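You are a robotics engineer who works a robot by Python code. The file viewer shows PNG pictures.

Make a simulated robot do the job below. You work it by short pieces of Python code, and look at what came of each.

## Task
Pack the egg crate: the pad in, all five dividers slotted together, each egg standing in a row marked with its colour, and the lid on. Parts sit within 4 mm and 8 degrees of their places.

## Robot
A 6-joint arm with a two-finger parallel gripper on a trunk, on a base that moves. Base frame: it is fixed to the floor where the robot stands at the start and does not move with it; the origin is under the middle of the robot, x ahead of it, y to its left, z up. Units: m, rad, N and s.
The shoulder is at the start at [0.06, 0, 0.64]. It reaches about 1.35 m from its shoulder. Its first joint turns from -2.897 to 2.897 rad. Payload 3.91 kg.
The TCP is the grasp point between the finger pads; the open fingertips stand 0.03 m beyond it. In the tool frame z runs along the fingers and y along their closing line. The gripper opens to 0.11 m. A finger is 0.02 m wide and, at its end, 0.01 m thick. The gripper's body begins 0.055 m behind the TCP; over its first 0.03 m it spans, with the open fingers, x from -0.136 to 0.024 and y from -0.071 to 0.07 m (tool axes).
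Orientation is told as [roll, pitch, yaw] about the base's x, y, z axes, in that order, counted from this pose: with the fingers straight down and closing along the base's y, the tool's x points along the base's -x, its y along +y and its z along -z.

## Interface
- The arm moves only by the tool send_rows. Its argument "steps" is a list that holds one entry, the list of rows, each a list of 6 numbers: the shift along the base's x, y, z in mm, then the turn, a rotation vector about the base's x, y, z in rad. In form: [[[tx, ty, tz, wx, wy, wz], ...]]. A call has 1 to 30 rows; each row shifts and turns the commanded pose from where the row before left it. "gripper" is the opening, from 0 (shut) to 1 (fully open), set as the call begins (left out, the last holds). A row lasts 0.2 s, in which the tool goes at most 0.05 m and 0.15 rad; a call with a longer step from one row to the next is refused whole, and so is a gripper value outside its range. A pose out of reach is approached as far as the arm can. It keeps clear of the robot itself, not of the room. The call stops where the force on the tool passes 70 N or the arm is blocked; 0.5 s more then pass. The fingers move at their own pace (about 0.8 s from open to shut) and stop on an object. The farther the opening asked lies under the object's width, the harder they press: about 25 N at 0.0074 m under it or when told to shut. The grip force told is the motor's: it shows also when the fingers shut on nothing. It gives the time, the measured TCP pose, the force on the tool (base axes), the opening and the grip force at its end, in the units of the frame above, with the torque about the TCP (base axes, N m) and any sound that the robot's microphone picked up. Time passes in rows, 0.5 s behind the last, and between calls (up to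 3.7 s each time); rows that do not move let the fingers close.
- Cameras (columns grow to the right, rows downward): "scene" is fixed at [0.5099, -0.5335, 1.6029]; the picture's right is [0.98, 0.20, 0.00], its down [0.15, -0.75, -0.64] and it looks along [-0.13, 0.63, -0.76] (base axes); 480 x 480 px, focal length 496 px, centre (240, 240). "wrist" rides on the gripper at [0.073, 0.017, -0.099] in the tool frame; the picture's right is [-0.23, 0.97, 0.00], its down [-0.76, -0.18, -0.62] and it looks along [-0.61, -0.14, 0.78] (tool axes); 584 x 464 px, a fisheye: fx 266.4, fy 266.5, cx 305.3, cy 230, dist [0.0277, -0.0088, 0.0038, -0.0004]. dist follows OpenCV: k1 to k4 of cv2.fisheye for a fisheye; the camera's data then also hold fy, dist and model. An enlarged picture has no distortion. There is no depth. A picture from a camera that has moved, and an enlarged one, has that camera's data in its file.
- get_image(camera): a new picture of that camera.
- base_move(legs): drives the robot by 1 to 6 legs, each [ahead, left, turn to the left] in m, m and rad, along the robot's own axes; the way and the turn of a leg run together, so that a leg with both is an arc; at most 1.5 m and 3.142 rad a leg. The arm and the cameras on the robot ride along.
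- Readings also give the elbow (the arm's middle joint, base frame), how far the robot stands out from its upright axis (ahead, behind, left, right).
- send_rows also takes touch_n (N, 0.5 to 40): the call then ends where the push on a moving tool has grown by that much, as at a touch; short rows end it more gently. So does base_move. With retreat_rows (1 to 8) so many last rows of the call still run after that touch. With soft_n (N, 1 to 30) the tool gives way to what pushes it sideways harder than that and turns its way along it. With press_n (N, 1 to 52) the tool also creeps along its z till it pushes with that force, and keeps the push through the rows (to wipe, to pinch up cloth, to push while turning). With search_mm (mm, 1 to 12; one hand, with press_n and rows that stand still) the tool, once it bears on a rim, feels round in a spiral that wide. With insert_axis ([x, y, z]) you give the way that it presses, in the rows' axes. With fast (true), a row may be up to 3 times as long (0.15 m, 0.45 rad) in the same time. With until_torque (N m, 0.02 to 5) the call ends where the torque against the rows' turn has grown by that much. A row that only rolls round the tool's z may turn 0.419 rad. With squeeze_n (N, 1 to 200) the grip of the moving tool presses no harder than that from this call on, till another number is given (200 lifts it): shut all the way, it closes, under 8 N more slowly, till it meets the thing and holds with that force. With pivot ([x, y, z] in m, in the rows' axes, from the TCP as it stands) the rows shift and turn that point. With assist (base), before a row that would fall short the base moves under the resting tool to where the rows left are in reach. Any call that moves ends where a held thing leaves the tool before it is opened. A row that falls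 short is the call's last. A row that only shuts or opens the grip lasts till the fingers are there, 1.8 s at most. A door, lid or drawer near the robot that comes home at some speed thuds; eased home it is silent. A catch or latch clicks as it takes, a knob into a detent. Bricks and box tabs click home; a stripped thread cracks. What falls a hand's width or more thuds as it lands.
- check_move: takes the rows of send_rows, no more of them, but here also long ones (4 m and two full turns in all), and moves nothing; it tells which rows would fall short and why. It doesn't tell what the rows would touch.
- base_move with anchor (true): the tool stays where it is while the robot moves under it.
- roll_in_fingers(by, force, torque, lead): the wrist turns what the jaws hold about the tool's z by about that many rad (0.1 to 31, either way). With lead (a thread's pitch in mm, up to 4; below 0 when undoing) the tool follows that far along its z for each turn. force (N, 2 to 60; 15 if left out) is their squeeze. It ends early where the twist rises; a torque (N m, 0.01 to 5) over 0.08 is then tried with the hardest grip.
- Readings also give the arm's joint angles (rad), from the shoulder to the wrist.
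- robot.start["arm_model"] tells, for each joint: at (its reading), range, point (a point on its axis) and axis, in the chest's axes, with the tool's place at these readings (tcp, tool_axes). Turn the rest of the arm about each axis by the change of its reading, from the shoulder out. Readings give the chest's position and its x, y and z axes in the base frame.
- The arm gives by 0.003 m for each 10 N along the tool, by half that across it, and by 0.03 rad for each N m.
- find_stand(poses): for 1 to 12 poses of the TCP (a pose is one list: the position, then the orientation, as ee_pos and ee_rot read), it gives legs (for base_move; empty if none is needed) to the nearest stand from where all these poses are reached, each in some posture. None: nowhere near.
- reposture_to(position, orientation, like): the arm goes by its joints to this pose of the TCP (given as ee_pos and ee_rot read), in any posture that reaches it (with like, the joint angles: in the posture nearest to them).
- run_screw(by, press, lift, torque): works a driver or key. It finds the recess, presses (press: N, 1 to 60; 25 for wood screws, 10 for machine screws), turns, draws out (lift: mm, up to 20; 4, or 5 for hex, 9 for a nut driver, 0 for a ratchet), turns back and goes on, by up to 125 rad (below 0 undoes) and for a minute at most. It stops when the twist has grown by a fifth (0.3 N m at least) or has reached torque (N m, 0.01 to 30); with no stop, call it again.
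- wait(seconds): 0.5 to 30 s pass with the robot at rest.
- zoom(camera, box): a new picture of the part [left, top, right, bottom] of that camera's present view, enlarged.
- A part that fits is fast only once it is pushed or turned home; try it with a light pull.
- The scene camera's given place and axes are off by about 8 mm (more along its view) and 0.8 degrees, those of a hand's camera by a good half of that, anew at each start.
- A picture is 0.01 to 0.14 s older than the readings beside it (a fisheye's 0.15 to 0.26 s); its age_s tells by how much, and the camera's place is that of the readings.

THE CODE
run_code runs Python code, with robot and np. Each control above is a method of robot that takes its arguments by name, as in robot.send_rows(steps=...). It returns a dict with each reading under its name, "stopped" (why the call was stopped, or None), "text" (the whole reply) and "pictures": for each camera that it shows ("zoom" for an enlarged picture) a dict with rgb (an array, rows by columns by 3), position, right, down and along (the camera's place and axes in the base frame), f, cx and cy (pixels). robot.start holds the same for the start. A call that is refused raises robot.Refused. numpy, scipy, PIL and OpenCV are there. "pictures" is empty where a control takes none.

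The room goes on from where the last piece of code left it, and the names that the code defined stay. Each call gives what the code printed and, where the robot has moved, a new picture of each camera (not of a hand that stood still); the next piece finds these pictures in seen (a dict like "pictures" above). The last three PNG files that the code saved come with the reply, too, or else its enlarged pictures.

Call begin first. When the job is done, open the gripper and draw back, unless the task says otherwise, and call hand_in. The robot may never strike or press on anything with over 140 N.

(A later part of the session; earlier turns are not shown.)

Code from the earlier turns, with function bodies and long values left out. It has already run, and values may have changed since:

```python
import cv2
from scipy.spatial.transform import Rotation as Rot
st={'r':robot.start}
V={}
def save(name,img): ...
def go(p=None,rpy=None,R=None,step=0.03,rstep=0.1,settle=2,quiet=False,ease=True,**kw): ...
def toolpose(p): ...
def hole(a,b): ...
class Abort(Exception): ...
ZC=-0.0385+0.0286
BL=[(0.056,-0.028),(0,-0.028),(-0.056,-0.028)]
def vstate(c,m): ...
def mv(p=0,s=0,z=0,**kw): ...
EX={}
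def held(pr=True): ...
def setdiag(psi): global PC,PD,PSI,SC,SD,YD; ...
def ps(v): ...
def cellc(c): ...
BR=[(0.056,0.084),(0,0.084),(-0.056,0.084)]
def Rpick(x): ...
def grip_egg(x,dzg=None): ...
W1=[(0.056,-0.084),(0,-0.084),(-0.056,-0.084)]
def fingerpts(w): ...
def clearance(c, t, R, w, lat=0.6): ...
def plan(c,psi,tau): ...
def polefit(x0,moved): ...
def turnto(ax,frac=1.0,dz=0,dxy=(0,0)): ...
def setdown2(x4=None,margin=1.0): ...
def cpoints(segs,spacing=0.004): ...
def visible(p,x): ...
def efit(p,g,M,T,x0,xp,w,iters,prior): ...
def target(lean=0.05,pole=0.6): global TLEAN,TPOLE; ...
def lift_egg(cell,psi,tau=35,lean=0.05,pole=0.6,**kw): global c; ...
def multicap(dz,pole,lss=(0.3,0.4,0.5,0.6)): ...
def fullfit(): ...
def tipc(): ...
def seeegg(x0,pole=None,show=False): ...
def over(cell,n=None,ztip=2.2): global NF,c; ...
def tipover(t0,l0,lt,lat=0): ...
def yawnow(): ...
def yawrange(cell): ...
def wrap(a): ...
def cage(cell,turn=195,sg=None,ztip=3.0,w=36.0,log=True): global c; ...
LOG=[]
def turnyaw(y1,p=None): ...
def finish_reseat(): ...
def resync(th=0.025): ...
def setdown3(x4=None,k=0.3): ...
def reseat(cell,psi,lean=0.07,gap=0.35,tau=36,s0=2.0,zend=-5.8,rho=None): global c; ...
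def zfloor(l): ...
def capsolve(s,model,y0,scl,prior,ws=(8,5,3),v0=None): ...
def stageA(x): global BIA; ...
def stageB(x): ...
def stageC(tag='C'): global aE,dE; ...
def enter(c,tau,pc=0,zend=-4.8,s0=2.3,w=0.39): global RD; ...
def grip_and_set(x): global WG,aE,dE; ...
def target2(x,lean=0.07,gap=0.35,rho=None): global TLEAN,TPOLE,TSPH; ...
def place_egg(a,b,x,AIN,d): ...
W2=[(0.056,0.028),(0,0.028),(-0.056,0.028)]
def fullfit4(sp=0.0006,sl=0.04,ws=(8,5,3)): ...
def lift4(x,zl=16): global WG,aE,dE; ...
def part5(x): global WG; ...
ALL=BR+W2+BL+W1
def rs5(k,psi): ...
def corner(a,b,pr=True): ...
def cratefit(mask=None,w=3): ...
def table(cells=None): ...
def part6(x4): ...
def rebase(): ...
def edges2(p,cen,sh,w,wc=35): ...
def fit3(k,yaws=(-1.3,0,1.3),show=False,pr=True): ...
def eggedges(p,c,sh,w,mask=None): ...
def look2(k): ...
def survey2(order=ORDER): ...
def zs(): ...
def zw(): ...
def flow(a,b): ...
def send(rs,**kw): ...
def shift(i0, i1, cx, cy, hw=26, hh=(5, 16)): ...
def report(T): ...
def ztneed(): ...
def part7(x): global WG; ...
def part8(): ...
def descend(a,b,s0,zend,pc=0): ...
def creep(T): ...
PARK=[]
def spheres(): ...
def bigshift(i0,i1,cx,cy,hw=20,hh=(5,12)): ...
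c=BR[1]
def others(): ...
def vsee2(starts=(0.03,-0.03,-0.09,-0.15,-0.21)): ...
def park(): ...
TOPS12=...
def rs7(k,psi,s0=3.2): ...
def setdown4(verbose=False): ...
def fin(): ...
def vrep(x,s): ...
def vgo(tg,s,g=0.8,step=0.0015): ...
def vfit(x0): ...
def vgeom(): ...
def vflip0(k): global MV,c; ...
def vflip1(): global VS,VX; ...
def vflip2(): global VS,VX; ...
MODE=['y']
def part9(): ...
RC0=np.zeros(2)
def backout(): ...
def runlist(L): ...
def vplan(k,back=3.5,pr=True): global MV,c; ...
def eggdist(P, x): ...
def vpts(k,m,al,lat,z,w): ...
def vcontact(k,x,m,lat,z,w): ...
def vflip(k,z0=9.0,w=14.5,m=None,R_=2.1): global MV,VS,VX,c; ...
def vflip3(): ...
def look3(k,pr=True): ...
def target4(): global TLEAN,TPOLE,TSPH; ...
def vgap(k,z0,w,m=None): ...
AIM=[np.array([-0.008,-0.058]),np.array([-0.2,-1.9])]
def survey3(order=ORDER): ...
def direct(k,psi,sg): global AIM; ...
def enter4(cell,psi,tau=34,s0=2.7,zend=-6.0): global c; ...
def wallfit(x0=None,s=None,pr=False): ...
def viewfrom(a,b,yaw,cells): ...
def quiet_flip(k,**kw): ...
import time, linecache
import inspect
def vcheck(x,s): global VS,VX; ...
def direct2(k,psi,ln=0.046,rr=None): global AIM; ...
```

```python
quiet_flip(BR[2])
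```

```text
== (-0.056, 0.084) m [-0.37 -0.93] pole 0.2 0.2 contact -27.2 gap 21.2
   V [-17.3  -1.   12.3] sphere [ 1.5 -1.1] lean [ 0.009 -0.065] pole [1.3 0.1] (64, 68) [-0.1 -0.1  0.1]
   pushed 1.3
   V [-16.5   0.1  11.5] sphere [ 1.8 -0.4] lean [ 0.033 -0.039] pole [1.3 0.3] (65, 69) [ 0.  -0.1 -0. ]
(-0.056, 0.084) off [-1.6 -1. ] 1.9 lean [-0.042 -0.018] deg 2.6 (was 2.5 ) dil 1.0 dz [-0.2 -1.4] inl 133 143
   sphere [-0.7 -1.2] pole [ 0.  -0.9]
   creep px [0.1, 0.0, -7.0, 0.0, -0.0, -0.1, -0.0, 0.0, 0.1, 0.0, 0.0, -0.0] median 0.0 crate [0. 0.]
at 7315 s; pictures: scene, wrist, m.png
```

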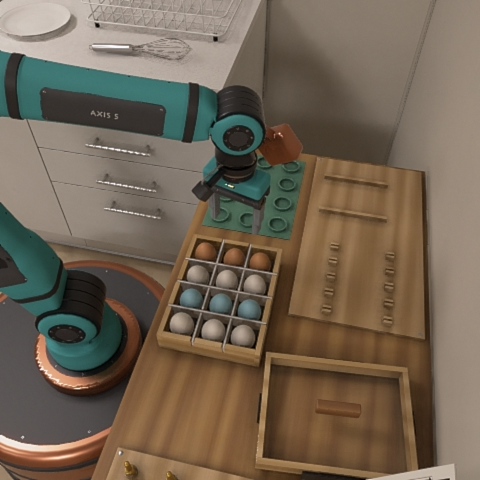

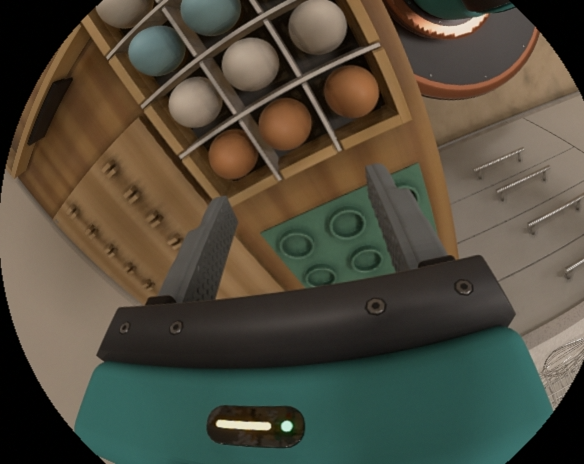

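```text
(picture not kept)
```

```python
go([0.372,0.05,0.93],[0,0,0],step=0.02,rstep=0.13,quiet=True,settle=0)
look3(W2[2])
for k,p_ in ((W2[2],45),(BR[1],135)): print(k,p_,plan(k,np.radians(p_),np.radians(34)))
direct2(W2[2],45) and direct2(BR[1],135)
```

```text
(-0.056, 0.028) off [-2.4 -3.6] 4.4 lean [-0.119 -0.173] deg 12.0 (was 12.2 ) dil 0.1 dz [ 0.1  0.5 -0. ] inl 208 211
   sphere [-0.9 -2.2] pole [1.2 1. ]
(-0.056, 0.028) 45 (array([-1.5,  4.9]), array([-0.04,  0.21]), array([0. , 7.9]), (-0.056, 0.084), 'every row is in reach')
(0, 0.084) 135 (array([0.3, 4.2]), array([0.  , 0.13]), array([ 0. , 10.2]), (-0.056, 0.084), 'every row is in reach')
== (-0.056, 0.028) 45
section [-1.5  4.9] lean [-0.04  0.21]
   corner p,s,z [ 0.3  6.6 31. ] crate [ 0.3704 -0.0026  0.8264 -0.0032]
   A bias p,z [0.02 0.54] (24, 28)
   in [[-0.5, 3.1, 1.1], [1.1, 3.7, -1.8], [0.5, 3.2, -4.7], [-0.3, 3.4, -6.6]] 0.0391
   B sphere [-0.15  2.29] was [-0.87  2.17] lean [0.012 0.208] was [-0.038  0.206] (18, 28)
   w 0.0377 0.0377 4.4 [0.05, -0.15, -0.38]
   full: shift p,s,z [-0.01  0.07  0.12] lean change p,s [-0.002  0.015] inl 69 71
   full: shift p,s,z [ 0.01  0.01 -0.02] lean change p,s [ 0.001 -0.002] inl 67 70
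   zt 7.2 gap 3.0 tries 13 off xy [-0.39  0.27] z 8.1 lean [ 0.003 -0.05 ]
(-0.056, 0.028) off [-0.1 -3.6] 3.6 lean [ 0.004 -0.097] deg 5.6 (was 5.9 ) dil 0.8 dz [-0.1 -0.5] inl 137 142
   sphere [ 0.1 -2.9] pole [ 0.  -1.1]
   creep px [0.0, 0.0, 0.0, 0.0, -0.0, 0.0, -0.0, 0.0, 0.0, 0.0, 0.0, 0.0] median 0.0 crate [0. 0.]
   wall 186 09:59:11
== (0, 0.084) 135
section [0.3 4.2] lean [0.   0.13]
   corner p,s,z [ 2.9  2.2 32.7] crate [ 0.3709 -0.0032  0.8271 -0.0027]
   A bias p,z [-0.16 -0.13] (24, 28)
   in [[0.1, 3.4, 1.1], [-0.2, 3.9, -3.2], [0.5, 3.7, -4.7, 'S', [0.7, -0.4, 1.2]], [0.4, 4.1, -5.2, 'S', [0.4, -0.2, 0.2]], [0.5, 4.1, -5.0], [0.4, 3.5, -5.5, 'S', [-0.2, -0.4, 0.6]]] 0.0393
   B sphere [0.41 2.29] was [-0.11  2.55] lean [0.036 0.108] was [0.005 0.127] (21, 30)
   w 0.039 0.039 6.0 [-0.28, -0.44, -0.07]
   full: shift p,s,z [0.29 1.18 0.81] lean change p,s [0.    0.058] inl 60 71
   full: shift p,s,z [-0.01 -0.02  0.1 ] lean change p,s [ 0.003 -0.01 ] inl 57 70
   zt 3.7 gap 6.4 tries 6 off xy [0.09 0.13] z 3.8 lean [ 0.014 -0.056]
(0, 0.084) off [-1.8 -3.3] 3.8 lean [-0.071 -0.1  ] deg 7.0 (was 7.0 ) dil 0.5 dz [ 1.3 -0.2] inl 133 142
   sphere [-0.5 -2.8] pole [ 0.8 -1. ]
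   creep px [0.1, 1.2, -4.2, -0.0, 0.0, 0.1, 1.1, 0.2, 0.2, 0.1, 0.0, -0.8] median 0.1 crate [0.  0.1]
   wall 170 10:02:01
at 7452 s; pictures: scene, wrist, m.png
```

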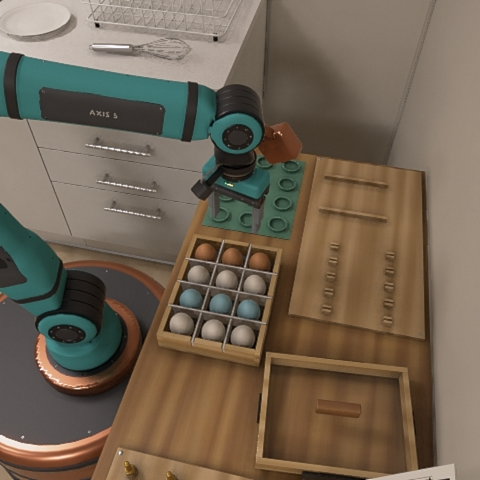

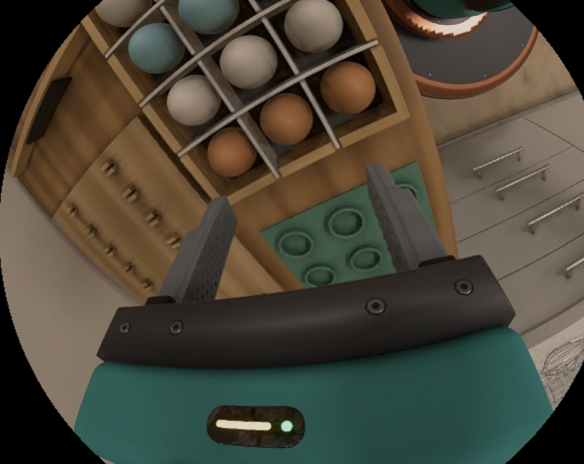

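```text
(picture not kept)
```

```python
go([0.372,0.05,0.93],[0,0,0],step=0.02,rstep=0.13,quiet=True,settle=0)
survey3()
```

```text
5.1 -> (0.056, 0.084) off [-2.1 -2.4] 3.2 lean [-0.079 -0.101] deg 7.3 (was 7.6 ) dil 0.2 dz [ 0.5  0.2 -0.3] inl 200 207
 7.0 -> (0, 0.084) off [-1.7 -3.4] 3.8 lean [-0.058 -0.107] deg 7.0 (was 7.0 ) dil 0.4 dz [-0.6  0.9 -0.1] inl 200 214
 2.6 -> (-0.056, 0.084) off [-1.5 -3.2] 3.5 lean [-0.032 -0.104] deg 6.2 (was 6.2 ) dil 0.1 dz [-0.   0.9  0.3] inl 206 214
 3.2 -> (0.056, 0.028) off [-1.4 -2.4] 2.8 lean [-0.046 -0.082] deg 5.4 (was 5.4 ) dil 0.2 dz [ 0.2 -0.1  0.5] inl 200 215
 5.2 -> (0, 0.028) off [-0.4 -3.4] 3.4 lean [-0.003 -0.124] deg 7.1 (was 7.4 ) dil 0.1 dz [0.3 0.7 0.5] inl 208 212
 5.6 -> (-0.056, 0.028) off [-0.7 -4.1] 4.2 lean [-0.013 -0.129] deg 7.4 (was 7.7 ) dil 0.4 dz [ 0.2  0.5 -0.3] inl 203 214
 4.9 -> (0.056, -0.028) off [-1.2 -3.5] 3.7 lean [-0.062 -0.122] deg 7.9 (was 8.0 ) dil 0.3 dz [0.3 0.3 0.3] inl 206 215
 4.4 -> (0, -0.028) off [ 2.  -2.9] 3.6 lean [ 0.074 -0.101] deg 7.2 (was 7.2 ) dil 0.4 dz [-0.1 -0.1  0.1] inl 215 215
 4.2 -> (-0.056, -0.028) off [ 0.1 -4.2] 4.2 lean [ 0.032 -0.135] deg 8.0 (was 8.3 ) dil 0.3 dz [ 0.3  0.3 -0.9] inl 207 216
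 4.5 -> (0.056, -0.084) off [-0.1 -3.3] 3.3 lean [ 0.012 -0.12 ] deg 6.9 (was 7.3 ) dil 0.4 dz [-0.2  0.7 -0.1] inl 210 215
 4.8 -> (0, -0.084) off [ 2.2 -3.5] 4.1 lean [ 0.081 -0.128] deg 8.7 (was 8.8 ) dil 0.4 dz [-0.2 -0.2 -0.7] inl 215 216
 3.7 -> (-0.056, -0.084) off [-2.  -2.6] 3.3 lean [-0.11  -0.083] deg 7.9 (was 8.6 ) dil -0.3 dz [ 1.3  1.1 -2.9] inl 215 216
spheres [[-0.8, -2.1], [-0.6, -2.8], [-0.7, -2.4], [-0.6, -2.4], [-0.1, -2.6], [-0.3, -3.1], [-0.5, -3.0], [1.3, -2.4], [-0.2, -3.1], [-0.5, -2.8], [1.1, -2.7], [-1.1, -2.0]]
poles [[0.6, -0.3], [0.4, -0.9], [-0.1, -0.6], [0.2, -0.9], [-0.0, -0.4], [-0.0, -0.8], [0.6, -0.8], [-0.1, -0.6], [-0.8, -0.7], [-0.7, -0.6], [-0.3, -0.4], [0.9, -0.5]]
at 7531 s; pictures: scene, wrist, m.png
```

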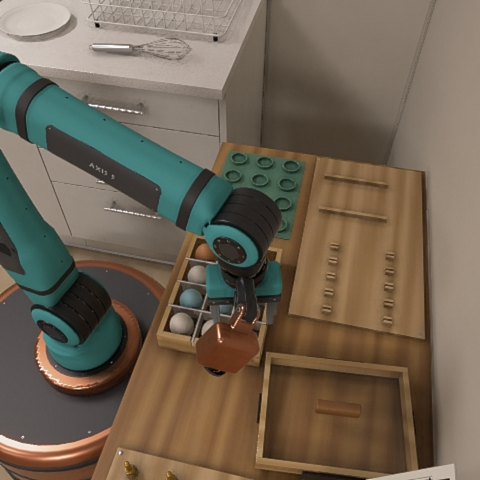

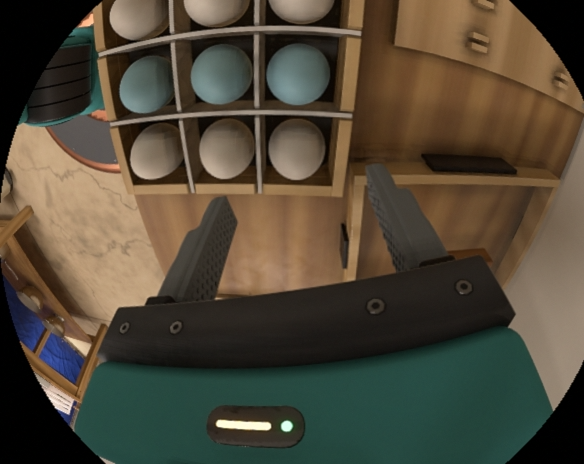

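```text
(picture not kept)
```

```python
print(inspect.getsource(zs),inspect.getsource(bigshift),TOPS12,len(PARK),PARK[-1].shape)
a,b=PARK[-2].astype(np.float32),PARK[-1].astype(np.float32)
def dif(a,b,g=4): return np.clip(128+g*(cv2.GaussianBlur(b.astype(np.float32).mean(2),(0,0),1.2)-cv2.GaussianBlur(a.astype(np.float32).mean(2),(0,0),1.2)),0,255).astype(np.uint8)
ims=[dif(PARK[-i-1],PARK[-i]) for i in range(1,9)]
save('m',np.dstack([np.vstack([np.hstack(ims[:4]),np.hstack(ims[4:])])]*3))
save('n',PARK[-1])
```

```text
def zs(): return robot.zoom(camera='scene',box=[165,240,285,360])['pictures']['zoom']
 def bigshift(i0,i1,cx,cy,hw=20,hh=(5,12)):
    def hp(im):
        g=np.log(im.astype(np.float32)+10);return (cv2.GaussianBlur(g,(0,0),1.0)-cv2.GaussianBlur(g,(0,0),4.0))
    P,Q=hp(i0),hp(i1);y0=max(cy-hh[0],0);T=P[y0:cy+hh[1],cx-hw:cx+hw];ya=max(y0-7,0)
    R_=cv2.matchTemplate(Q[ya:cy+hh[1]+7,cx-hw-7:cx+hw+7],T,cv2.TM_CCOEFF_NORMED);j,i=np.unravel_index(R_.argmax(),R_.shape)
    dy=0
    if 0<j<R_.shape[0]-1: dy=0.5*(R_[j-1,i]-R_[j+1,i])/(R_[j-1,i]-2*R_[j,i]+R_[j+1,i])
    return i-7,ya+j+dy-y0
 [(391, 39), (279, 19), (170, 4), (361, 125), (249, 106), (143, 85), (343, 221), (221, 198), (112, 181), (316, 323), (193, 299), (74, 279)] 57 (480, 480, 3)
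at 7531 s; pictures: m.png, n.png
```

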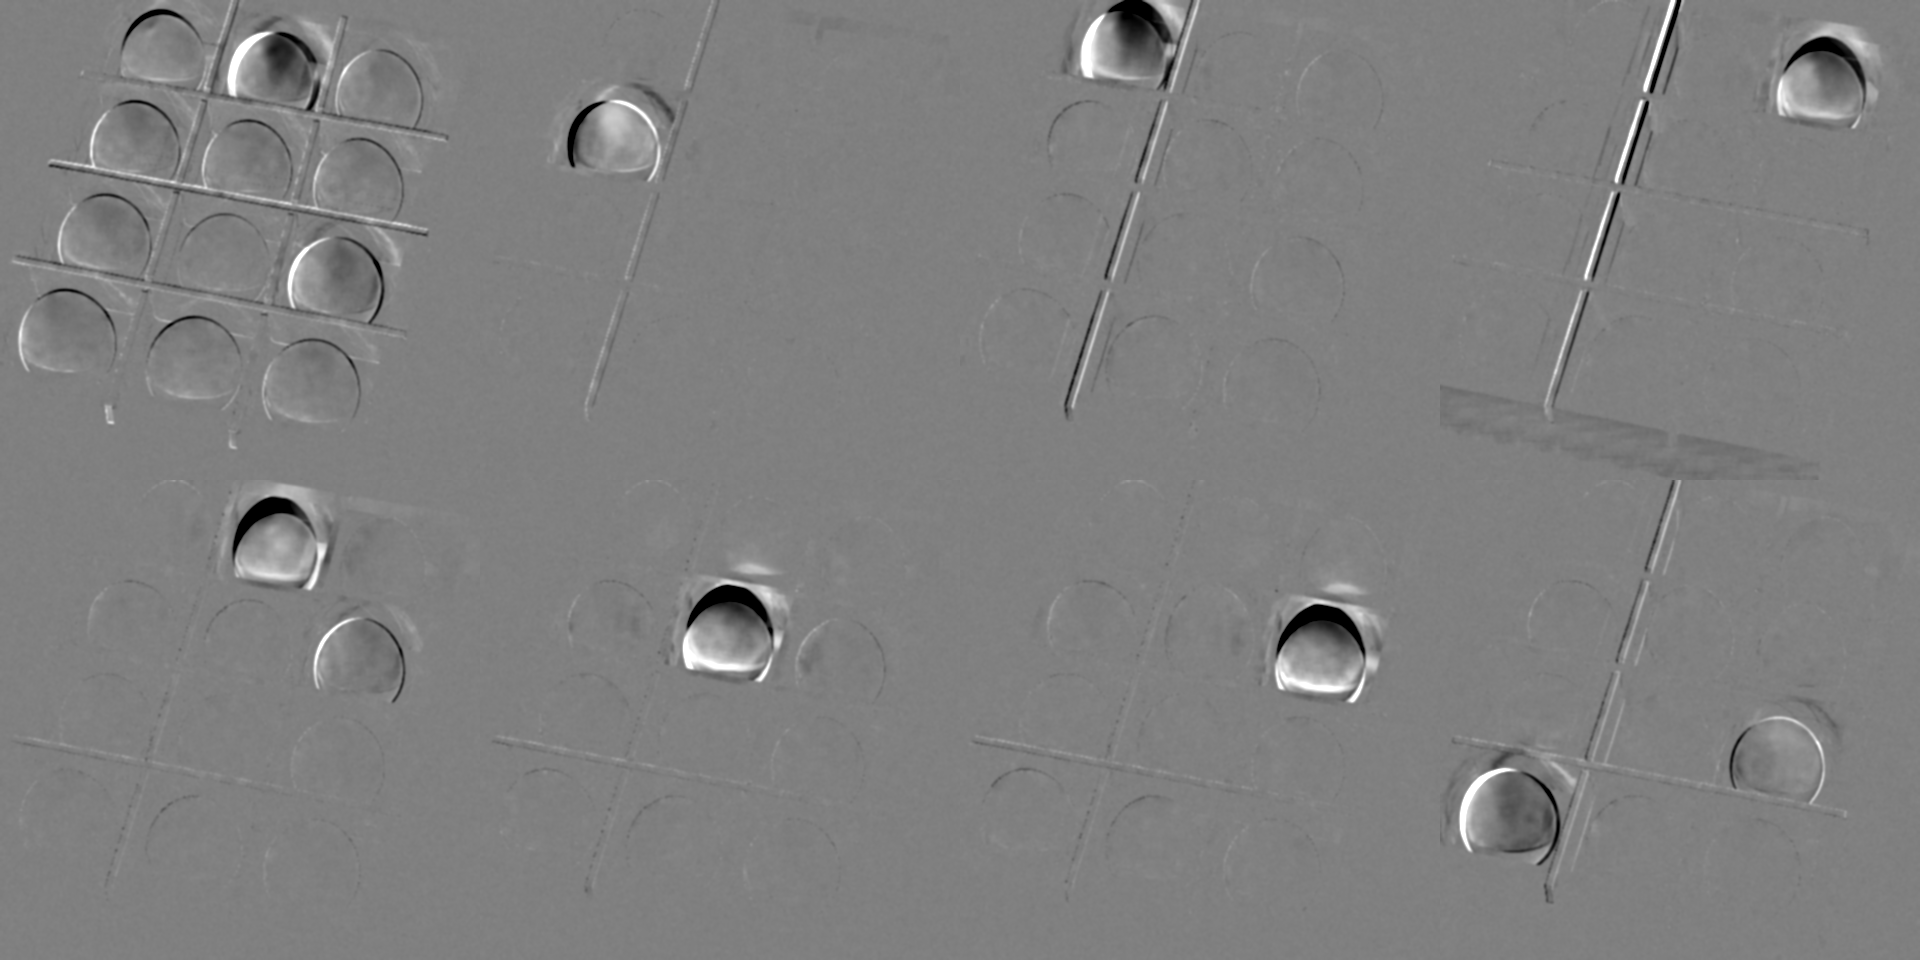

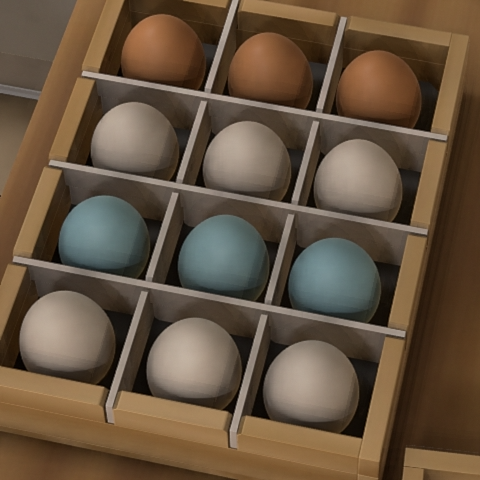

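```python
def descend(a,b,s0,zend,pc=0):
    q=corner(a,b,pr=False);log=[];narrow=False;ns=0
    for i in range(6):   # centre while still clear
        if abs(q[0]-pc*0.35)<0.5 and abs(q[1]-s0)<0.5 and q[2]<2.2: break
        mv((pc*0.35-q[0])*0.6,(s0-q[1])*0.55,(1.0-q[2])*0.75,step=0.0015,touch_n=1.5,ease=False,quiet=True);q=corner(a,b,pr=False)
    log.append(np.round(q,1).tolist())
    for i in range(7):
        dz=max(-3.2 if q[2]>-1.5 else -2.2,(zend-q[2])*0.85);kw={}
        if q[2]<-1.2 and (abs(q[0])>0.8 or abs(q[1]-s0)>0.7): dz*=0.15
        if not narrow and (q[2]<-1.5 or (i and r['stopped'])): kw=dict(gripper=0.357);narrow=True
        r=mv(-q[0]*0.6,(s0-q[1])*0.5,dz,step=0.0011,touch_n=1.3,ease=False,settle=1,quiet=True,**kw)
        q=corner(a,b,pr=False);log.append(np.round(q,1).tolist()+(['S',r['contact_force']] if r['stopped'] else []))
        ns+=bool(r['stopped'])
        if (r['stopped'] and q[2]<zend+1.2) or q[2]<zend+0.6 or ns>=3: break
    print('   in',log,st['r']['grip_width']);return q
def enter4(cell,psi,tau=34,s0=2.7,zend=None):
    global c
    c=cell;setdiag(psi);target4();x=EX[c];sec=ps(x[:2]+0.005*x[6:]-cellc(c))*1000
    print('section',np.round(sec,1),'lean',np.round(ps(x[6:]),2))
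    turnyaw(psi);far=abs(psi)>2
    q=enter(c,np.radians(tau),pc=sec[0]*0.8,s0=s0-(0.2 if far else 0),zend=-5.4 if far else -6.0,w=0.386)
    if q[2]>(-4.2 if far else -4.7 if sec[1]>3.0 else -5.0): raise Abort('shallow')
def showdiff(i=1):
    save('m',np.dstack([np.hstack([dif(PARK[-j-1],PARK[-j]) for j in range(i,0,-1)])]*3))
def direct3(k,psi,rr=None):
    global AIM
    if rr is None: rr=2.55 if (k in BL or k==W2[2]) else 2.35
    AIM=[np.array([-0.030,-0.052]),np.array([-0.55,-rr])] if psi==45 else [np.array([0.048,-0.052]),np.array([0.95,-rr])]
    MODE[0]='set';t0=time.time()
    try: rs7(k,psi);ok=True
    except Abort as e_:
        print('ABORT',e_);ok=False
        if str(e_)=='shallow': backout()
    print('   wall',round(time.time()-t0),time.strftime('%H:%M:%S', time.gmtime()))
    if ok: showdiff()
    return ok
_rs=resync
def resync(th=0.032): return _rs(th)
go([0.372,-0.02,0.93],[0,0,0],step=0.02,rstep=0.13,quiet=True,settle=0)
print(plan(W1[1],np.radians(135),np.radians(34)),plan(W1[1],np.radians(45),np.radians(34)))
direct3(W1[1],135)
```

```text
(array([0.6, 4.3]), array([0.03, 0.15]), array([0. , 5.9]), (0, -0.028), 'every row is in reach') (array([-4.3,  0.6]), array([-0.15,  0.03]), array([0., 8.]), (0.056, -0.084), 'every row is in reach')
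== (0, -0.084) 135
section [0.6 4.3] lean [0.03 0.15]
   corner p,s,z [ 2.8  1.3 34. ] crate [ 0.3707 -0.002   0.8259 -0.0028]
   A bias p,z [0.64 0.82] (21, 32)
   in [[0.4, 2.4, 1.2], [0.1, 2.6, -2.4], [-0.2, 3.0, -4.6], [0.3, 3.2, -4.7], [0.3, 2.7, -5.7]] 0.0395
   B sphere [0.67 2.85] was [1.08 2.7 ] lean [0.016 0.16 ] was [0.033 0.148] (19, 29)
   w 0.0386 0.0386 4.8 [0.16, -0.15, -0.94]
   full: shift p,s,z [-0.06  0.54  0.02] lean change p,s [-0.012 -0.003] inl 66 71
   full: shift p,s,z [ 0.07  0.06 -0.02] lean change p,s [-0.004 -0.006] inl 57 63
   zt 3.1 gap 2.9 tries 14 off xy [-0.23  0.02] z 4.4 lean [ 0.048 -0.052]
(0, -0.084) off [ 2.  -4.2] 4.7 lean [ 0.057 -0.182] deg 10.9 (was 11.0 ) dil 0.5 dz [-0.4 -0.5] inl 139 142
   sphere [ 1.2 -2.9] pole [0.2 0.4]
   creep px [0.2, 0.2, 0.2, 0.3, 0.2, 0.2, 0.2, 0.3, 0.2, 1.3, 1.1, 0.1] median 0.2 crate [1.  0.2]
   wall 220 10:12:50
at 7598 s; pictures: scene, wrist, m.png
```

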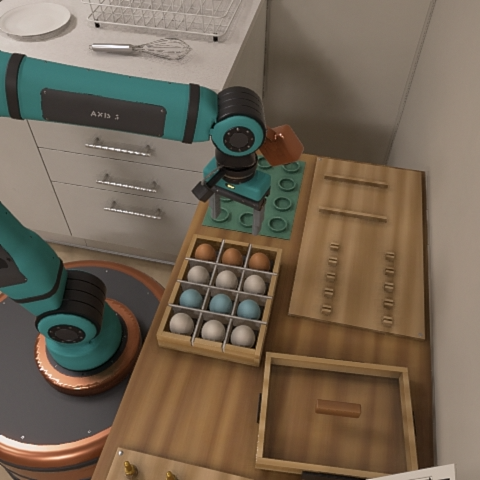

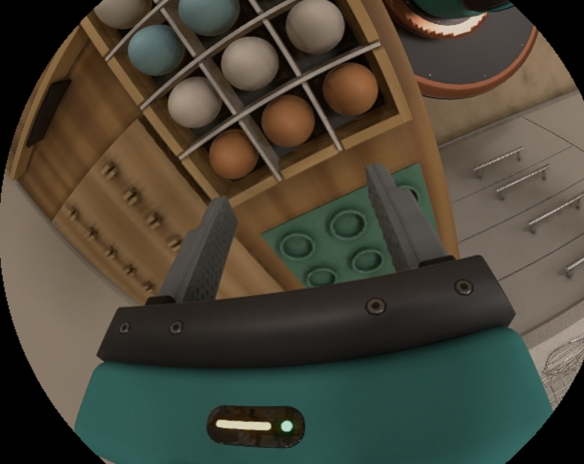

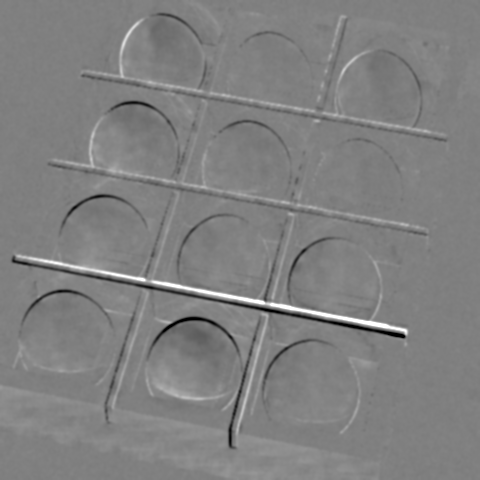

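```python
go([0.372,0.05,0.93],[0,0,0],step=0.02,rstep=0.13,quiet=True,settle=0)
survey3()
for k in ALL: print(k,vgap(k,9.0,14.5))
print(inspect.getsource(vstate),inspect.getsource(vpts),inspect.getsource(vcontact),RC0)
```

```text
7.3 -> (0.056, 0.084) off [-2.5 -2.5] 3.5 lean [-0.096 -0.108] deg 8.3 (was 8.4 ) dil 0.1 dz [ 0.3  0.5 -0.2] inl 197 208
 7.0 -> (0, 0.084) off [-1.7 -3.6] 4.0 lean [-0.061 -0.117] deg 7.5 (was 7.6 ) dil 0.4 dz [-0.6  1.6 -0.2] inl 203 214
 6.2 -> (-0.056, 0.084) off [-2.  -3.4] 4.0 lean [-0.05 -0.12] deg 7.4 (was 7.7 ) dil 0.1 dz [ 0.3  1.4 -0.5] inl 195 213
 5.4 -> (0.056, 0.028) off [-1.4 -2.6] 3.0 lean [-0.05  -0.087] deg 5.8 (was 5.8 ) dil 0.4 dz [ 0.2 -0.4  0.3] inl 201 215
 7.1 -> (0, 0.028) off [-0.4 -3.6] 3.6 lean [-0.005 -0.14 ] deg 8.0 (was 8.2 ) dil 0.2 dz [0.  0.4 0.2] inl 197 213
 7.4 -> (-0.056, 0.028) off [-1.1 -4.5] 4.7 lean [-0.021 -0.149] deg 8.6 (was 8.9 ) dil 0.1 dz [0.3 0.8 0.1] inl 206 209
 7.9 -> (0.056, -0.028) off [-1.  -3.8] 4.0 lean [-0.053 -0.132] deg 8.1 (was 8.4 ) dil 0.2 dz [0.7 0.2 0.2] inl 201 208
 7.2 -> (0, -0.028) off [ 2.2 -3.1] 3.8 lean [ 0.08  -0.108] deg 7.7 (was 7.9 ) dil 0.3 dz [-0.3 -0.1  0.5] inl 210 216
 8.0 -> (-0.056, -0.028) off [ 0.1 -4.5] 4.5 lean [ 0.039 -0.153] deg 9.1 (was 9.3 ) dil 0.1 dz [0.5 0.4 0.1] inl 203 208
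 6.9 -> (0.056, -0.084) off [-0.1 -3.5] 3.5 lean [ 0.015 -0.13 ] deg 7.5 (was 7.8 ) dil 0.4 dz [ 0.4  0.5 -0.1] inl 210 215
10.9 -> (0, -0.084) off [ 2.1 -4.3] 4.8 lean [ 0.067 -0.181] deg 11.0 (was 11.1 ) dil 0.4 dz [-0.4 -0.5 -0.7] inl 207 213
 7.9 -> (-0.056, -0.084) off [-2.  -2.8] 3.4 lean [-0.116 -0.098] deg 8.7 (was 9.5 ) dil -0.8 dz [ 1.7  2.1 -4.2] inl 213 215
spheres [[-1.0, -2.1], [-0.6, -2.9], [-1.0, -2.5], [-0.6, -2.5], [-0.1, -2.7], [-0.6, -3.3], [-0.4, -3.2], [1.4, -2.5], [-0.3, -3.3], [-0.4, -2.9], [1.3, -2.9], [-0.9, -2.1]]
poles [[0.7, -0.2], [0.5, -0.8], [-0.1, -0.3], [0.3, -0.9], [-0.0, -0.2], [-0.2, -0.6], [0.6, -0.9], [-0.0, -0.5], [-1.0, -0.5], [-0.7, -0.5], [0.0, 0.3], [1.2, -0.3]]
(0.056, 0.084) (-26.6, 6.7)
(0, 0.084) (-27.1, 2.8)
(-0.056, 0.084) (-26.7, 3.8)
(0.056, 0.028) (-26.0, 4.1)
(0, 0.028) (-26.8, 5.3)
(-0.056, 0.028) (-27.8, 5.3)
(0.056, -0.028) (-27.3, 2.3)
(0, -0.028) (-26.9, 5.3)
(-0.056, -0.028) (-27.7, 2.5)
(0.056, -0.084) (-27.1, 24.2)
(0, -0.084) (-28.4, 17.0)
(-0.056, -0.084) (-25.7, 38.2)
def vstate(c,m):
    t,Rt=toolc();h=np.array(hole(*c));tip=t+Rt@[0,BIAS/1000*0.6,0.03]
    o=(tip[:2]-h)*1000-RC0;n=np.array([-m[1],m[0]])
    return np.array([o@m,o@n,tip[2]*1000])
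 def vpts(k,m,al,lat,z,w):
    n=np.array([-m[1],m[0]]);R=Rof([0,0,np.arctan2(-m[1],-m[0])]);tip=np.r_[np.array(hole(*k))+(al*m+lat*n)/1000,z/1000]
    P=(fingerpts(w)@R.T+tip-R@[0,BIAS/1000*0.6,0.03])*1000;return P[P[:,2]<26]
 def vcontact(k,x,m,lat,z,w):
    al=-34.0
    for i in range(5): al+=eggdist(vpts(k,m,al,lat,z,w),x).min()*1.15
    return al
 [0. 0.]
at 7677 s; pictures: scene, wrist, m.png
```

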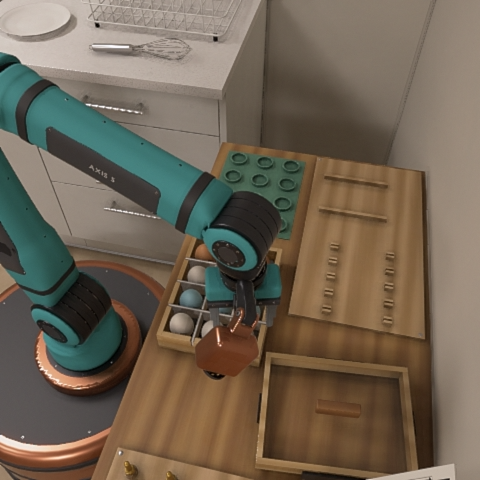

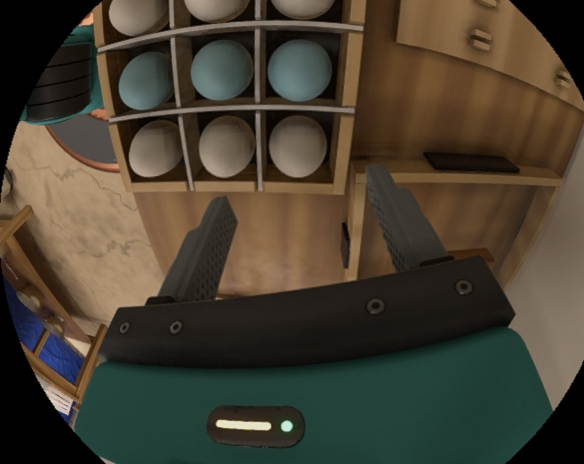

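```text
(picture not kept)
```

```python
ims=[dif(PARK[-i-1],PARK[-i]) for i in range(10,22)]
save('m',np.dstack([cv2.resize(np.vstack([np.hstack(ims[:4]),np.hstack(ims[4:8]),np.hstack(ims[8:])]),None,fx=0.8,fy=0.8,interpolation=cv2.INTER_AREA)]*3))
for l in LOG[-22:]: print(l[0],round(np.degrees(l[1])),round(l[2][2],1))
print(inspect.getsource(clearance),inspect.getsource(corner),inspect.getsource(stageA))
```

```text
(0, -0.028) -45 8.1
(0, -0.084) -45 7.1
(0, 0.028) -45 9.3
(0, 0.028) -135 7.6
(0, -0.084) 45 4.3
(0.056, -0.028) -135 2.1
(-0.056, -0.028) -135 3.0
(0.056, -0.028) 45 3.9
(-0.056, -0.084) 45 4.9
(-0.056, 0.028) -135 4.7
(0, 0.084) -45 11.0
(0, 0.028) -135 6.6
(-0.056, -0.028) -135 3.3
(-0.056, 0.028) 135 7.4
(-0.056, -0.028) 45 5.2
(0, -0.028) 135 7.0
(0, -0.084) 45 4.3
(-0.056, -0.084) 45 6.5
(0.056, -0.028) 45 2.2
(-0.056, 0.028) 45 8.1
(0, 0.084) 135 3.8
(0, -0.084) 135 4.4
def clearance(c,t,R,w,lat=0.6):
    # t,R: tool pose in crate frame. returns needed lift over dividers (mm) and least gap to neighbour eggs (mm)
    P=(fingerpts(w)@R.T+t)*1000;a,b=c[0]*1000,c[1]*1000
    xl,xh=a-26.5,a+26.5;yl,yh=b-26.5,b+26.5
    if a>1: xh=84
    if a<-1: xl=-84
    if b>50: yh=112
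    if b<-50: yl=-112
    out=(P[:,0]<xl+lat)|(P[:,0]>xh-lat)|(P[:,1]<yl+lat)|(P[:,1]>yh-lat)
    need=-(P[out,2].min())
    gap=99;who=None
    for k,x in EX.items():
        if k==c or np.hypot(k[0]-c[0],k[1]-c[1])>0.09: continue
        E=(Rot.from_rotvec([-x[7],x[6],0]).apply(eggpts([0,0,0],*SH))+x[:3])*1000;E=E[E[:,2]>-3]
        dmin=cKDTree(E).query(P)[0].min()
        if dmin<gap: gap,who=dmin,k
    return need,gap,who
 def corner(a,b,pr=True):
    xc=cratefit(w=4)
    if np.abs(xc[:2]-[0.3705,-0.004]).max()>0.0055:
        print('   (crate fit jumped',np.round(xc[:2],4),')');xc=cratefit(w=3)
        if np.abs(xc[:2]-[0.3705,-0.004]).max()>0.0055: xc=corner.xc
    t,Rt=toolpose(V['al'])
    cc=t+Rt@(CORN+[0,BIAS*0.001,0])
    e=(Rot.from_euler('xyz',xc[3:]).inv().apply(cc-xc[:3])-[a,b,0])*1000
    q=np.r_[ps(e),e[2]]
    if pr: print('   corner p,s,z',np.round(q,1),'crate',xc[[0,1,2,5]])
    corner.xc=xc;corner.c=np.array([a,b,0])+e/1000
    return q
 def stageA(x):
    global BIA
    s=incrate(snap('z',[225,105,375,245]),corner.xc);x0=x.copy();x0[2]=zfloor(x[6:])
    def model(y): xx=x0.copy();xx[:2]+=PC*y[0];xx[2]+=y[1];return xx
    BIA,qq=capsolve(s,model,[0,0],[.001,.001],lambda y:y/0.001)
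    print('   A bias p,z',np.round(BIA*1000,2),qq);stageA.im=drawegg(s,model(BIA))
at 7677 s; pictures: m.png
```

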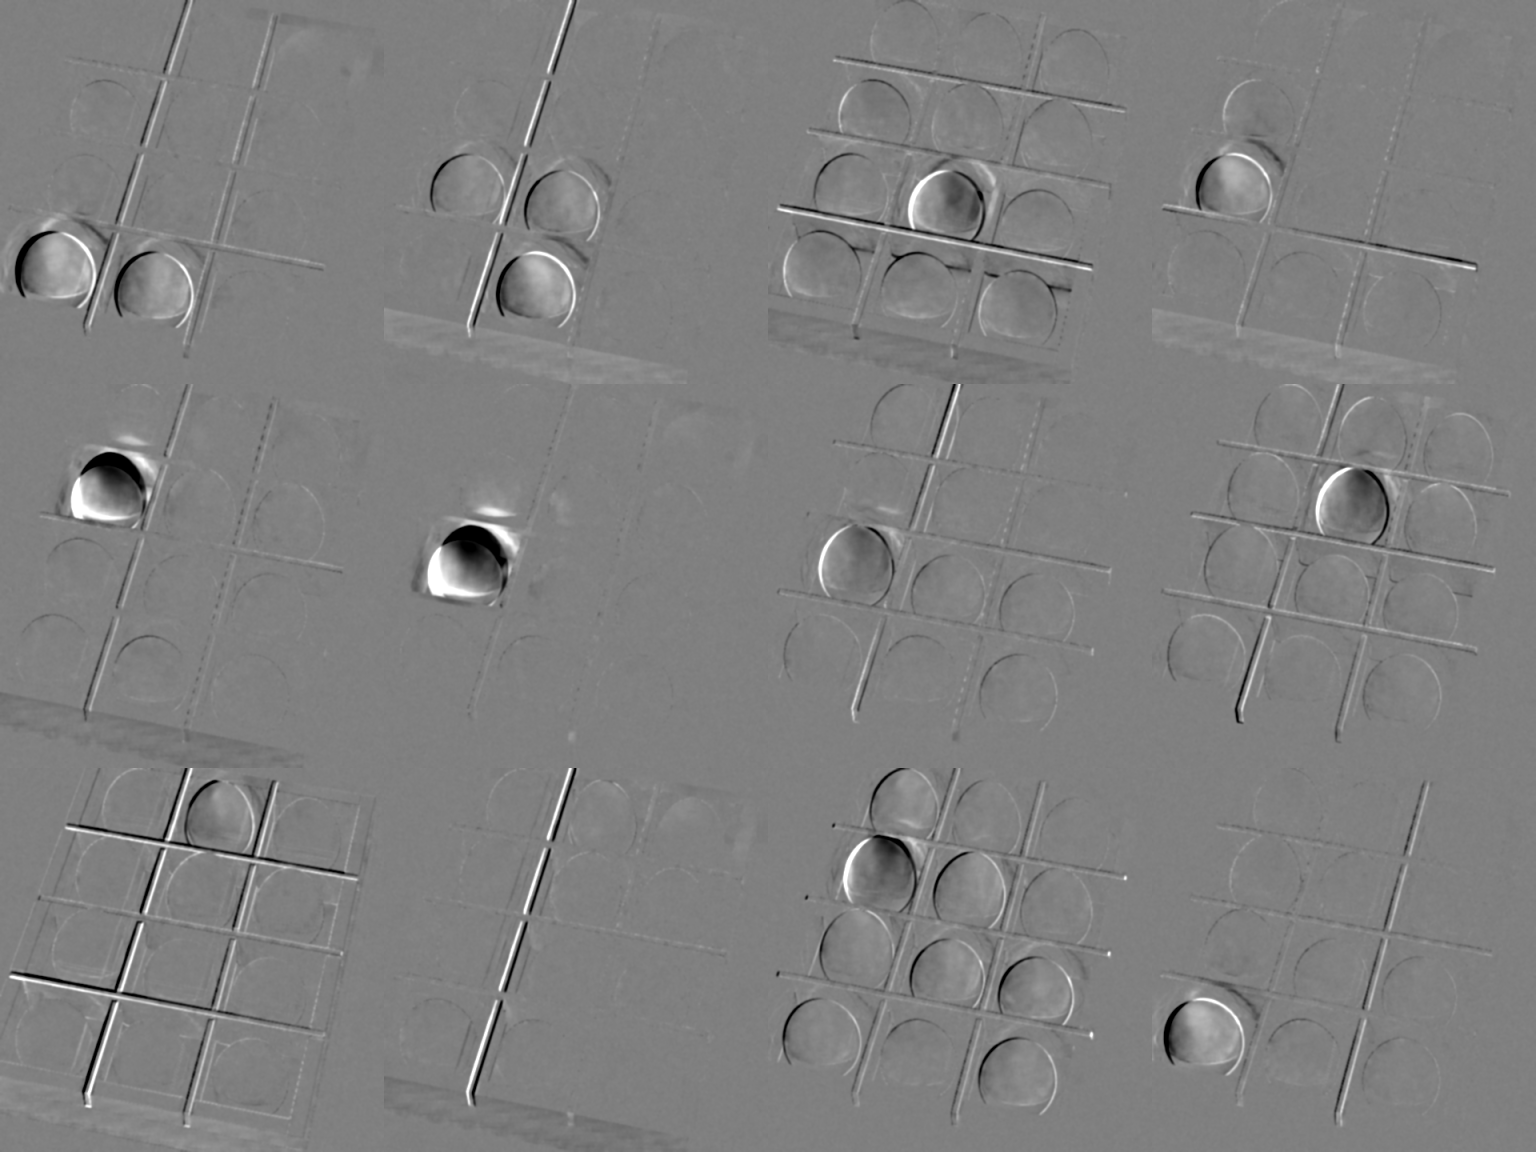

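```python
ok=quiet_flip(W2[2],R_=1.9); showdiff()
```

```text
== (-0.056, 0.028) m [0.14 0.99] pole -0.6 0.1 contact -27.8 gap 5.3
   V [-24.1   0.4  10.1] sphere [-1.6  0.1] lean [-0.075  0.001] pole [-0.2  0.1] (71, 72) [-0.1 -0.2  0.2]
   pushed 5.6
   V [-18.8   0.2  11.5] sphere [ 2.2 -0.8] lean [ 0.169 -0.043] pole [-0.9 -0. ] (61, 61) [0.  0.1 0.4]
(-0.056, 0.028) off [1.9 3.8] 4.2 lean [0.077 0.181] deg 11.2 (was 11.1 ) dil 1.0 dz [-0.6 -2. ] inl 140 144
   sphere [1.4 1.6] pole [ 0.  -1.7]
   creep px [0.1, 0.0, 0.0, 0.0, -0.0, -0.9, -0.1, -0.0, -0.0, 0.1, 0.1, 0.1] median 0.0 crate [0. 0.]
at 7718 s; pictures: scene, wrist, m.png
```

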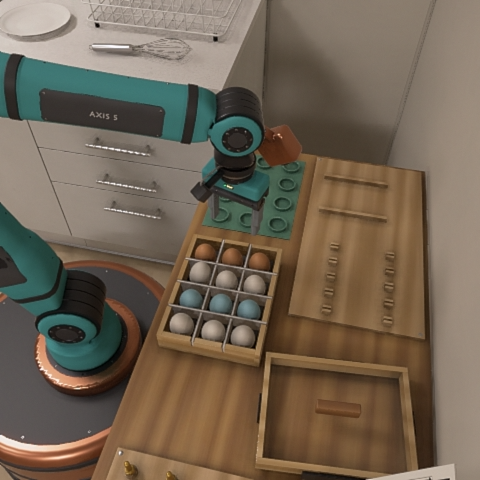

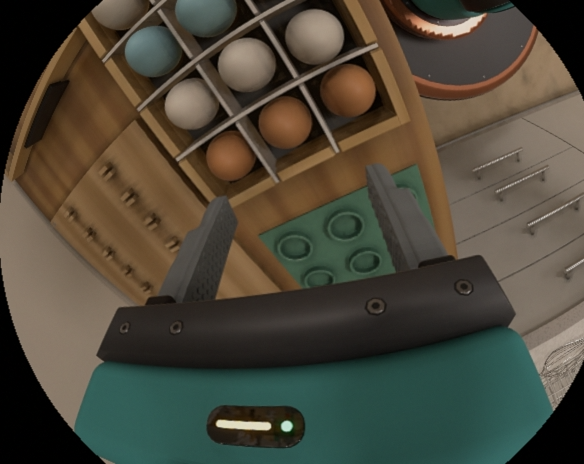

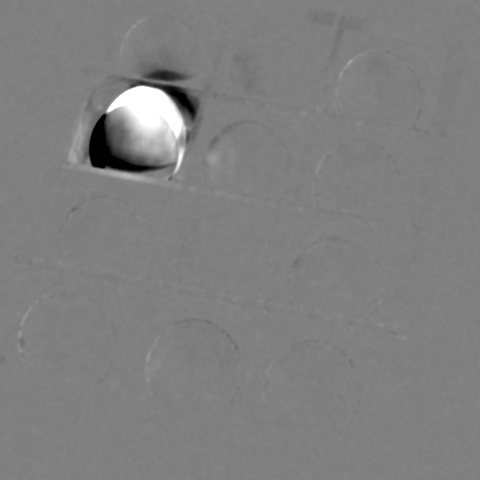

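```python
for z0 in (9,11,13):
    for w in (12,14.5,17):
        print(z0,w,vgap(W2[2],z0,w),vgap(W2[2],z0,w,m=(-0.55,-0.83)),vgap(BR[2],z0,w))
```

```text
9 12 (-27.9, -4.6) (-27.8, -0.6) (-27.5, -4.7)
9 14.5 (-27.2, -5.1) (-27.0, -1.6) (-26.7, -5.1)
9 17 (-26.3, -5.2) (-26.2, -2.5) (-25.9, -5.3)
11 12 (-26.5, -2.7) (-26.3, 0.6) (-25.8, -2.6)
11 14.5 (-25.8, -3.0) (-25.6, -0.4) (-25.3, -3.0)
11 17 (-25.0, -3.0) (-24.8, -1.2) (-24.4, -3.0)
13 12 (-24.8, -0.5) (-24.8, 2.0) (-24.3, -0.6)
13 14.5 (-24.1, -0.8) (-24.0, 1.2) (-23.4, -0.6)
13 17 (-22.9, -0.3) (-22.4, 0.8) (-22.4, -0.4)
at 7718 s; pictures: none, as the robot has not moved
```

```python
go([0.372,0.05,0.93],[0,0,0],step=0.02,rstep=0.13,quiet=True,settle=1)
for k in ALL:
    if k!=W2[2]: print(k,plan(k,np.radians(45),np.radians(34)))
```

```text
(0.056, 0.084) (array([0. , 5.1]), array([-0.01,  0.14]), array([-1.2, 15.1]), (0.056, 0.028), 'every row is in reach')
(0, 0.084) (array([-1.9,  4.8]), array([-0.04,  0.13]), array([0. , 5.3]), (0.056, 0.084), 'every row is in reach')
(-0.056, 0.084) (array([-2.1,  4.4]), array([-0.05,  0.12]), array([-1.2,  6.2]), (0, 0.084), 'every row is in reach')
(0.056, 0.028) (array([-0.6,  3.7]), array([-0.03,  0.1 ]), array([0. , 5.3]), (0.056, 0.084), 'every row is in reach')
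(0, 0.028) (array([-2.7,  3.4]), array([-0.1,  0.1]), array([0. , 4.9]), (0, 0.084), 'every row is in reach')
(0.056, -0.028) (array([-1.9,  4.5]), array([-0.06,  0.13]), array([0. , 5.8]), (0.056, 0.028), 'every row is in reach')
(0, -0.028) (array([-4.4,  0.7]), array([-0.13,  0.02]), array([0. , 5.6]), (0, 0.028), 'every row is in reach')
(-0.056, -0.028) (array([-4.4,  3.1]), array([-0.14,  0.08]), array([ 0. , 10.7]), (0, -0.028), 'every row is in reach')
(0.056, -0.084) (array([-2.1,  2.9]), array([-0.1 ,  0.08]), array([-1.2,  5.2]), (0.056, -0.028), 'every row is in reach')
(0, -0.084) (array([-5. ,  1.5]), array([-0.18,  0.08]), array([0. , 7.9]), (0.056, -0.084), 'every row is in reach')
(-0.056, -0.084) (array([-0.5,  3.3]), array([0.01, 0.15]), array([-1.2,  6. ]), (-0.056, -0.028), 'every row is in reach')
at 7721 s; pictures: scene, wrist
```

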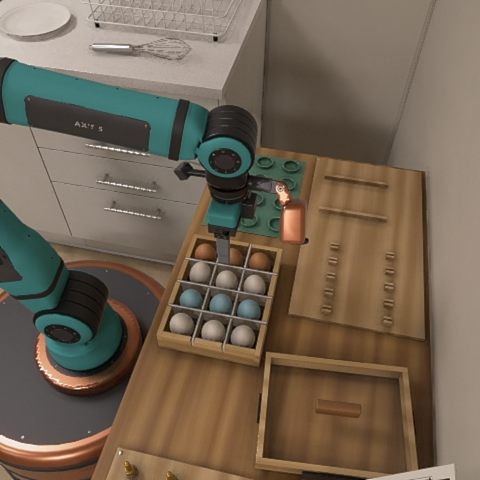

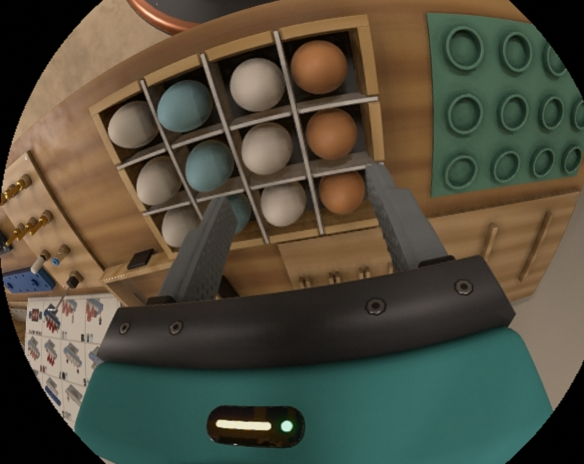

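```python
def ztneed():
    w=st['r']['grip_width']*1000+3.6
    e,ax=held(False);xc=corner.xc;t,Rt=toolpose(V['al']);Rr=Rot.from_euler('xyz',xc[3:]).inv().as_matrix()@Rt
    ce=np.r_[np.array(hole(*c))+(TSPH+10.5*ax[:2])/1000,ZC]
    need,gap,who=clearance(c,ce-Rr@dE,Rr,w,0.3);return max(3.5,need+1.4),gap,w
quiet_flip(W1[1],R_=1.9) and direct3(BR[2],45); showdiff(2)
```

```text
== (0, -0.084) m [-0.35  0.94] pole 0.3 -0.2 contact -28.4 gap 17.0
   touch [0.2, -0.4, 0.2]
   V [-22.7  -0.3   9.8] sphere [-1.1  0. ] lean [-0.075 -0.014] pole [0.2 0.3] (71, 71) [-0.2 -0.1  0.1]
   pushed 5.5
   V [-17.3  -0.7  10.9] sphere [ 1.2 -0.7] lean [ 0.06  -0.053] pole [0.1 0.3] (55, 57) [ 0.  -0.1  0.2]
(0, -0.084) off [0.6 3.1] 3.1 lean [0.008 0.078] deg 4.5 (was 4.6 ) dil 0.3 dz [0.3 0.1] inl 144 144
   sphere [0.4 1.7] pole [0.2 0.3]
   creep px [0.0, 0.0, 0.0, -0.0, -0.0, 0.0, -0.0, -0.0, 0.1, 0.1, -0.8, 0.1] median 0.0 crate [0. 0.]
== (-0.056, 0.084) 45
section [-2.1  4.4] lean [-0.05  0.12]
   corner p,s,z [ 0.2  6.3 32.5] crate [ 0.371  -0.0037  0.8249 -0.0036]
   A bias p,z [-0.19  0.27] (28, 32)
   in [[-0.1, 2.9, 0.7], [-0.2, 2.6, -2.6], [-0.8, 3.5, -4.6], [1.0, 2.6, -5.9]] 0.0403
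   B sphere [0.83 2.53] was [-1.04  2.45] lean [0.04  0.154] was [-0.05  0.12] (18, 29)
   w 0.0375 0.0375 6.7 [-0.03, -0.39, -0.47]
   full: shift p,s,z [0.4  0.71 0.47] lean change p,s [-0.038  0.044] inl 64 69
   full: shift p,s,z [-0.03  0.03 -0.06] lean change p,s [-0.008 -0.004] inl 62 70
   zt 6.1 gap 1.3 tries 15 off xy [-0.41  0.24] z 7.3 lean [-0.03  -0.047]
(-0.056, 0.084) off [-1.7 -3.7] 4.1 lean [-0.044 -0.077] deg 5.1 (was 5.3 ) dil 0.5 dz [ 0.6 -0.8] inl 132 143
   sphere [-0.7 -3.3] pole [ 0.1 -1.9]
   creep px [0.1, 0.0, 0.0, 0.0, -0.0, 0.0, -0.1, -0.0, 0.1, 0.1, -0.0, 0.1] median 0.0 crate [0. 0.]
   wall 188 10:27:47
at 7818 s; pictures: scene, wrist, m.png
```

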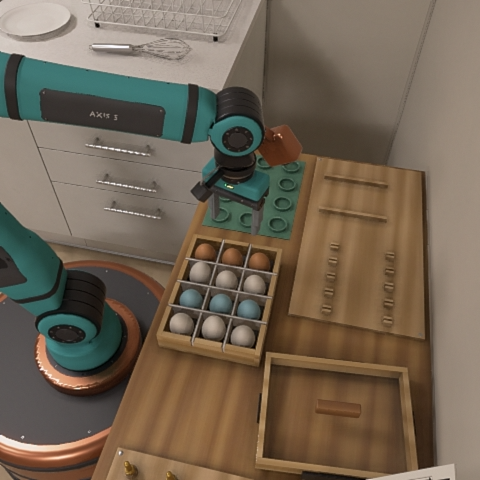

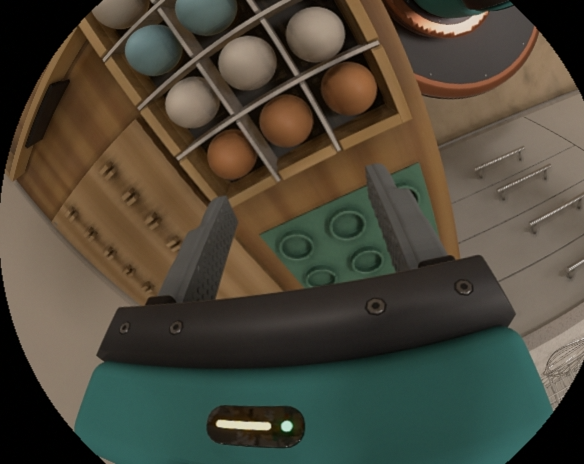

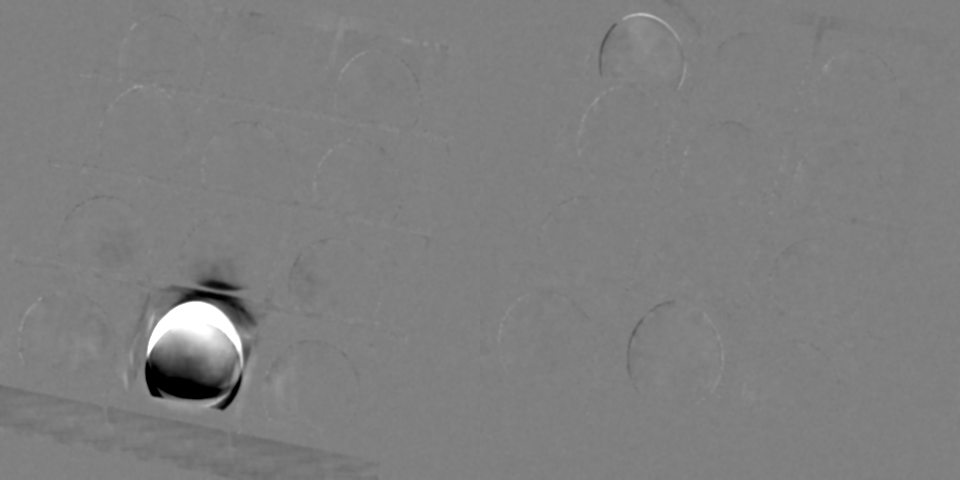

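```python
go([0.372,0.05,0.93],[0,0,0],step=0.02,rstep=0.13,quiet=True,settle=0)
look3(W2[2]);look3(BR[2])
for z0 in (9,11,12,13):
    for w in (12,14.5):
        print(z0,w,vgap(W2[2],z0,w),vgap(W2[2],z0,w,m=(-0.45,-0.89)),vgap(W2[2],z0,w,m=(-0.55,-0.83)))
```

```text
(-0.056, 0.028) off [1.5 3.8] 4.1 lean [0.074 0.19 ] deg 11.7 (was 11.5 ) dil 0.1 dz [ 0.7  0.4 -1.3] inl 203 206
   sphere [1.  1.5] pole [-0.3 -1.9]
(-0.056, 0.084) off [-1.8 -3.3] 3.8 lean [-0.049 -0.09 ] deg 5.9 (was 6.1 ) dil -0.0 dz [ 0.5  0.9 -0.1] inl 204 215
   sphere [-0.8 -2.7] pole [ 0.1 -1.1]
9 12 (-27.9, -5.1) (-27.8, -3.7) (-27.8, -1.0)
9 14.5 (-27.2, -5.2) (-27.0, -4.2) (-27.1, -1.9)
11 12 (-26.6, -3.0) (-26.4, -1.9) (-26.3, 0.3)
11 14.5 (-25.8, -3.0) (-25.7, -2.5) (-25.6, -0.6)
12 12 (-25.6, -1.7) (-25.7, -1.0) (-25.6, 0.9)
12 14.5 (-25.1, -1.8) (-24.9, -1.4) (-24.9, 0.2)
13 12 (-24.9, -0.6) (-24.9, -0.1) (-24.8, 1.7)
13 14.5 (-24.2, -0.6) (-23.9, -0.3) (-24.0, 1.0)
at 7852 s; pictures: scene, wrist, m.png
```

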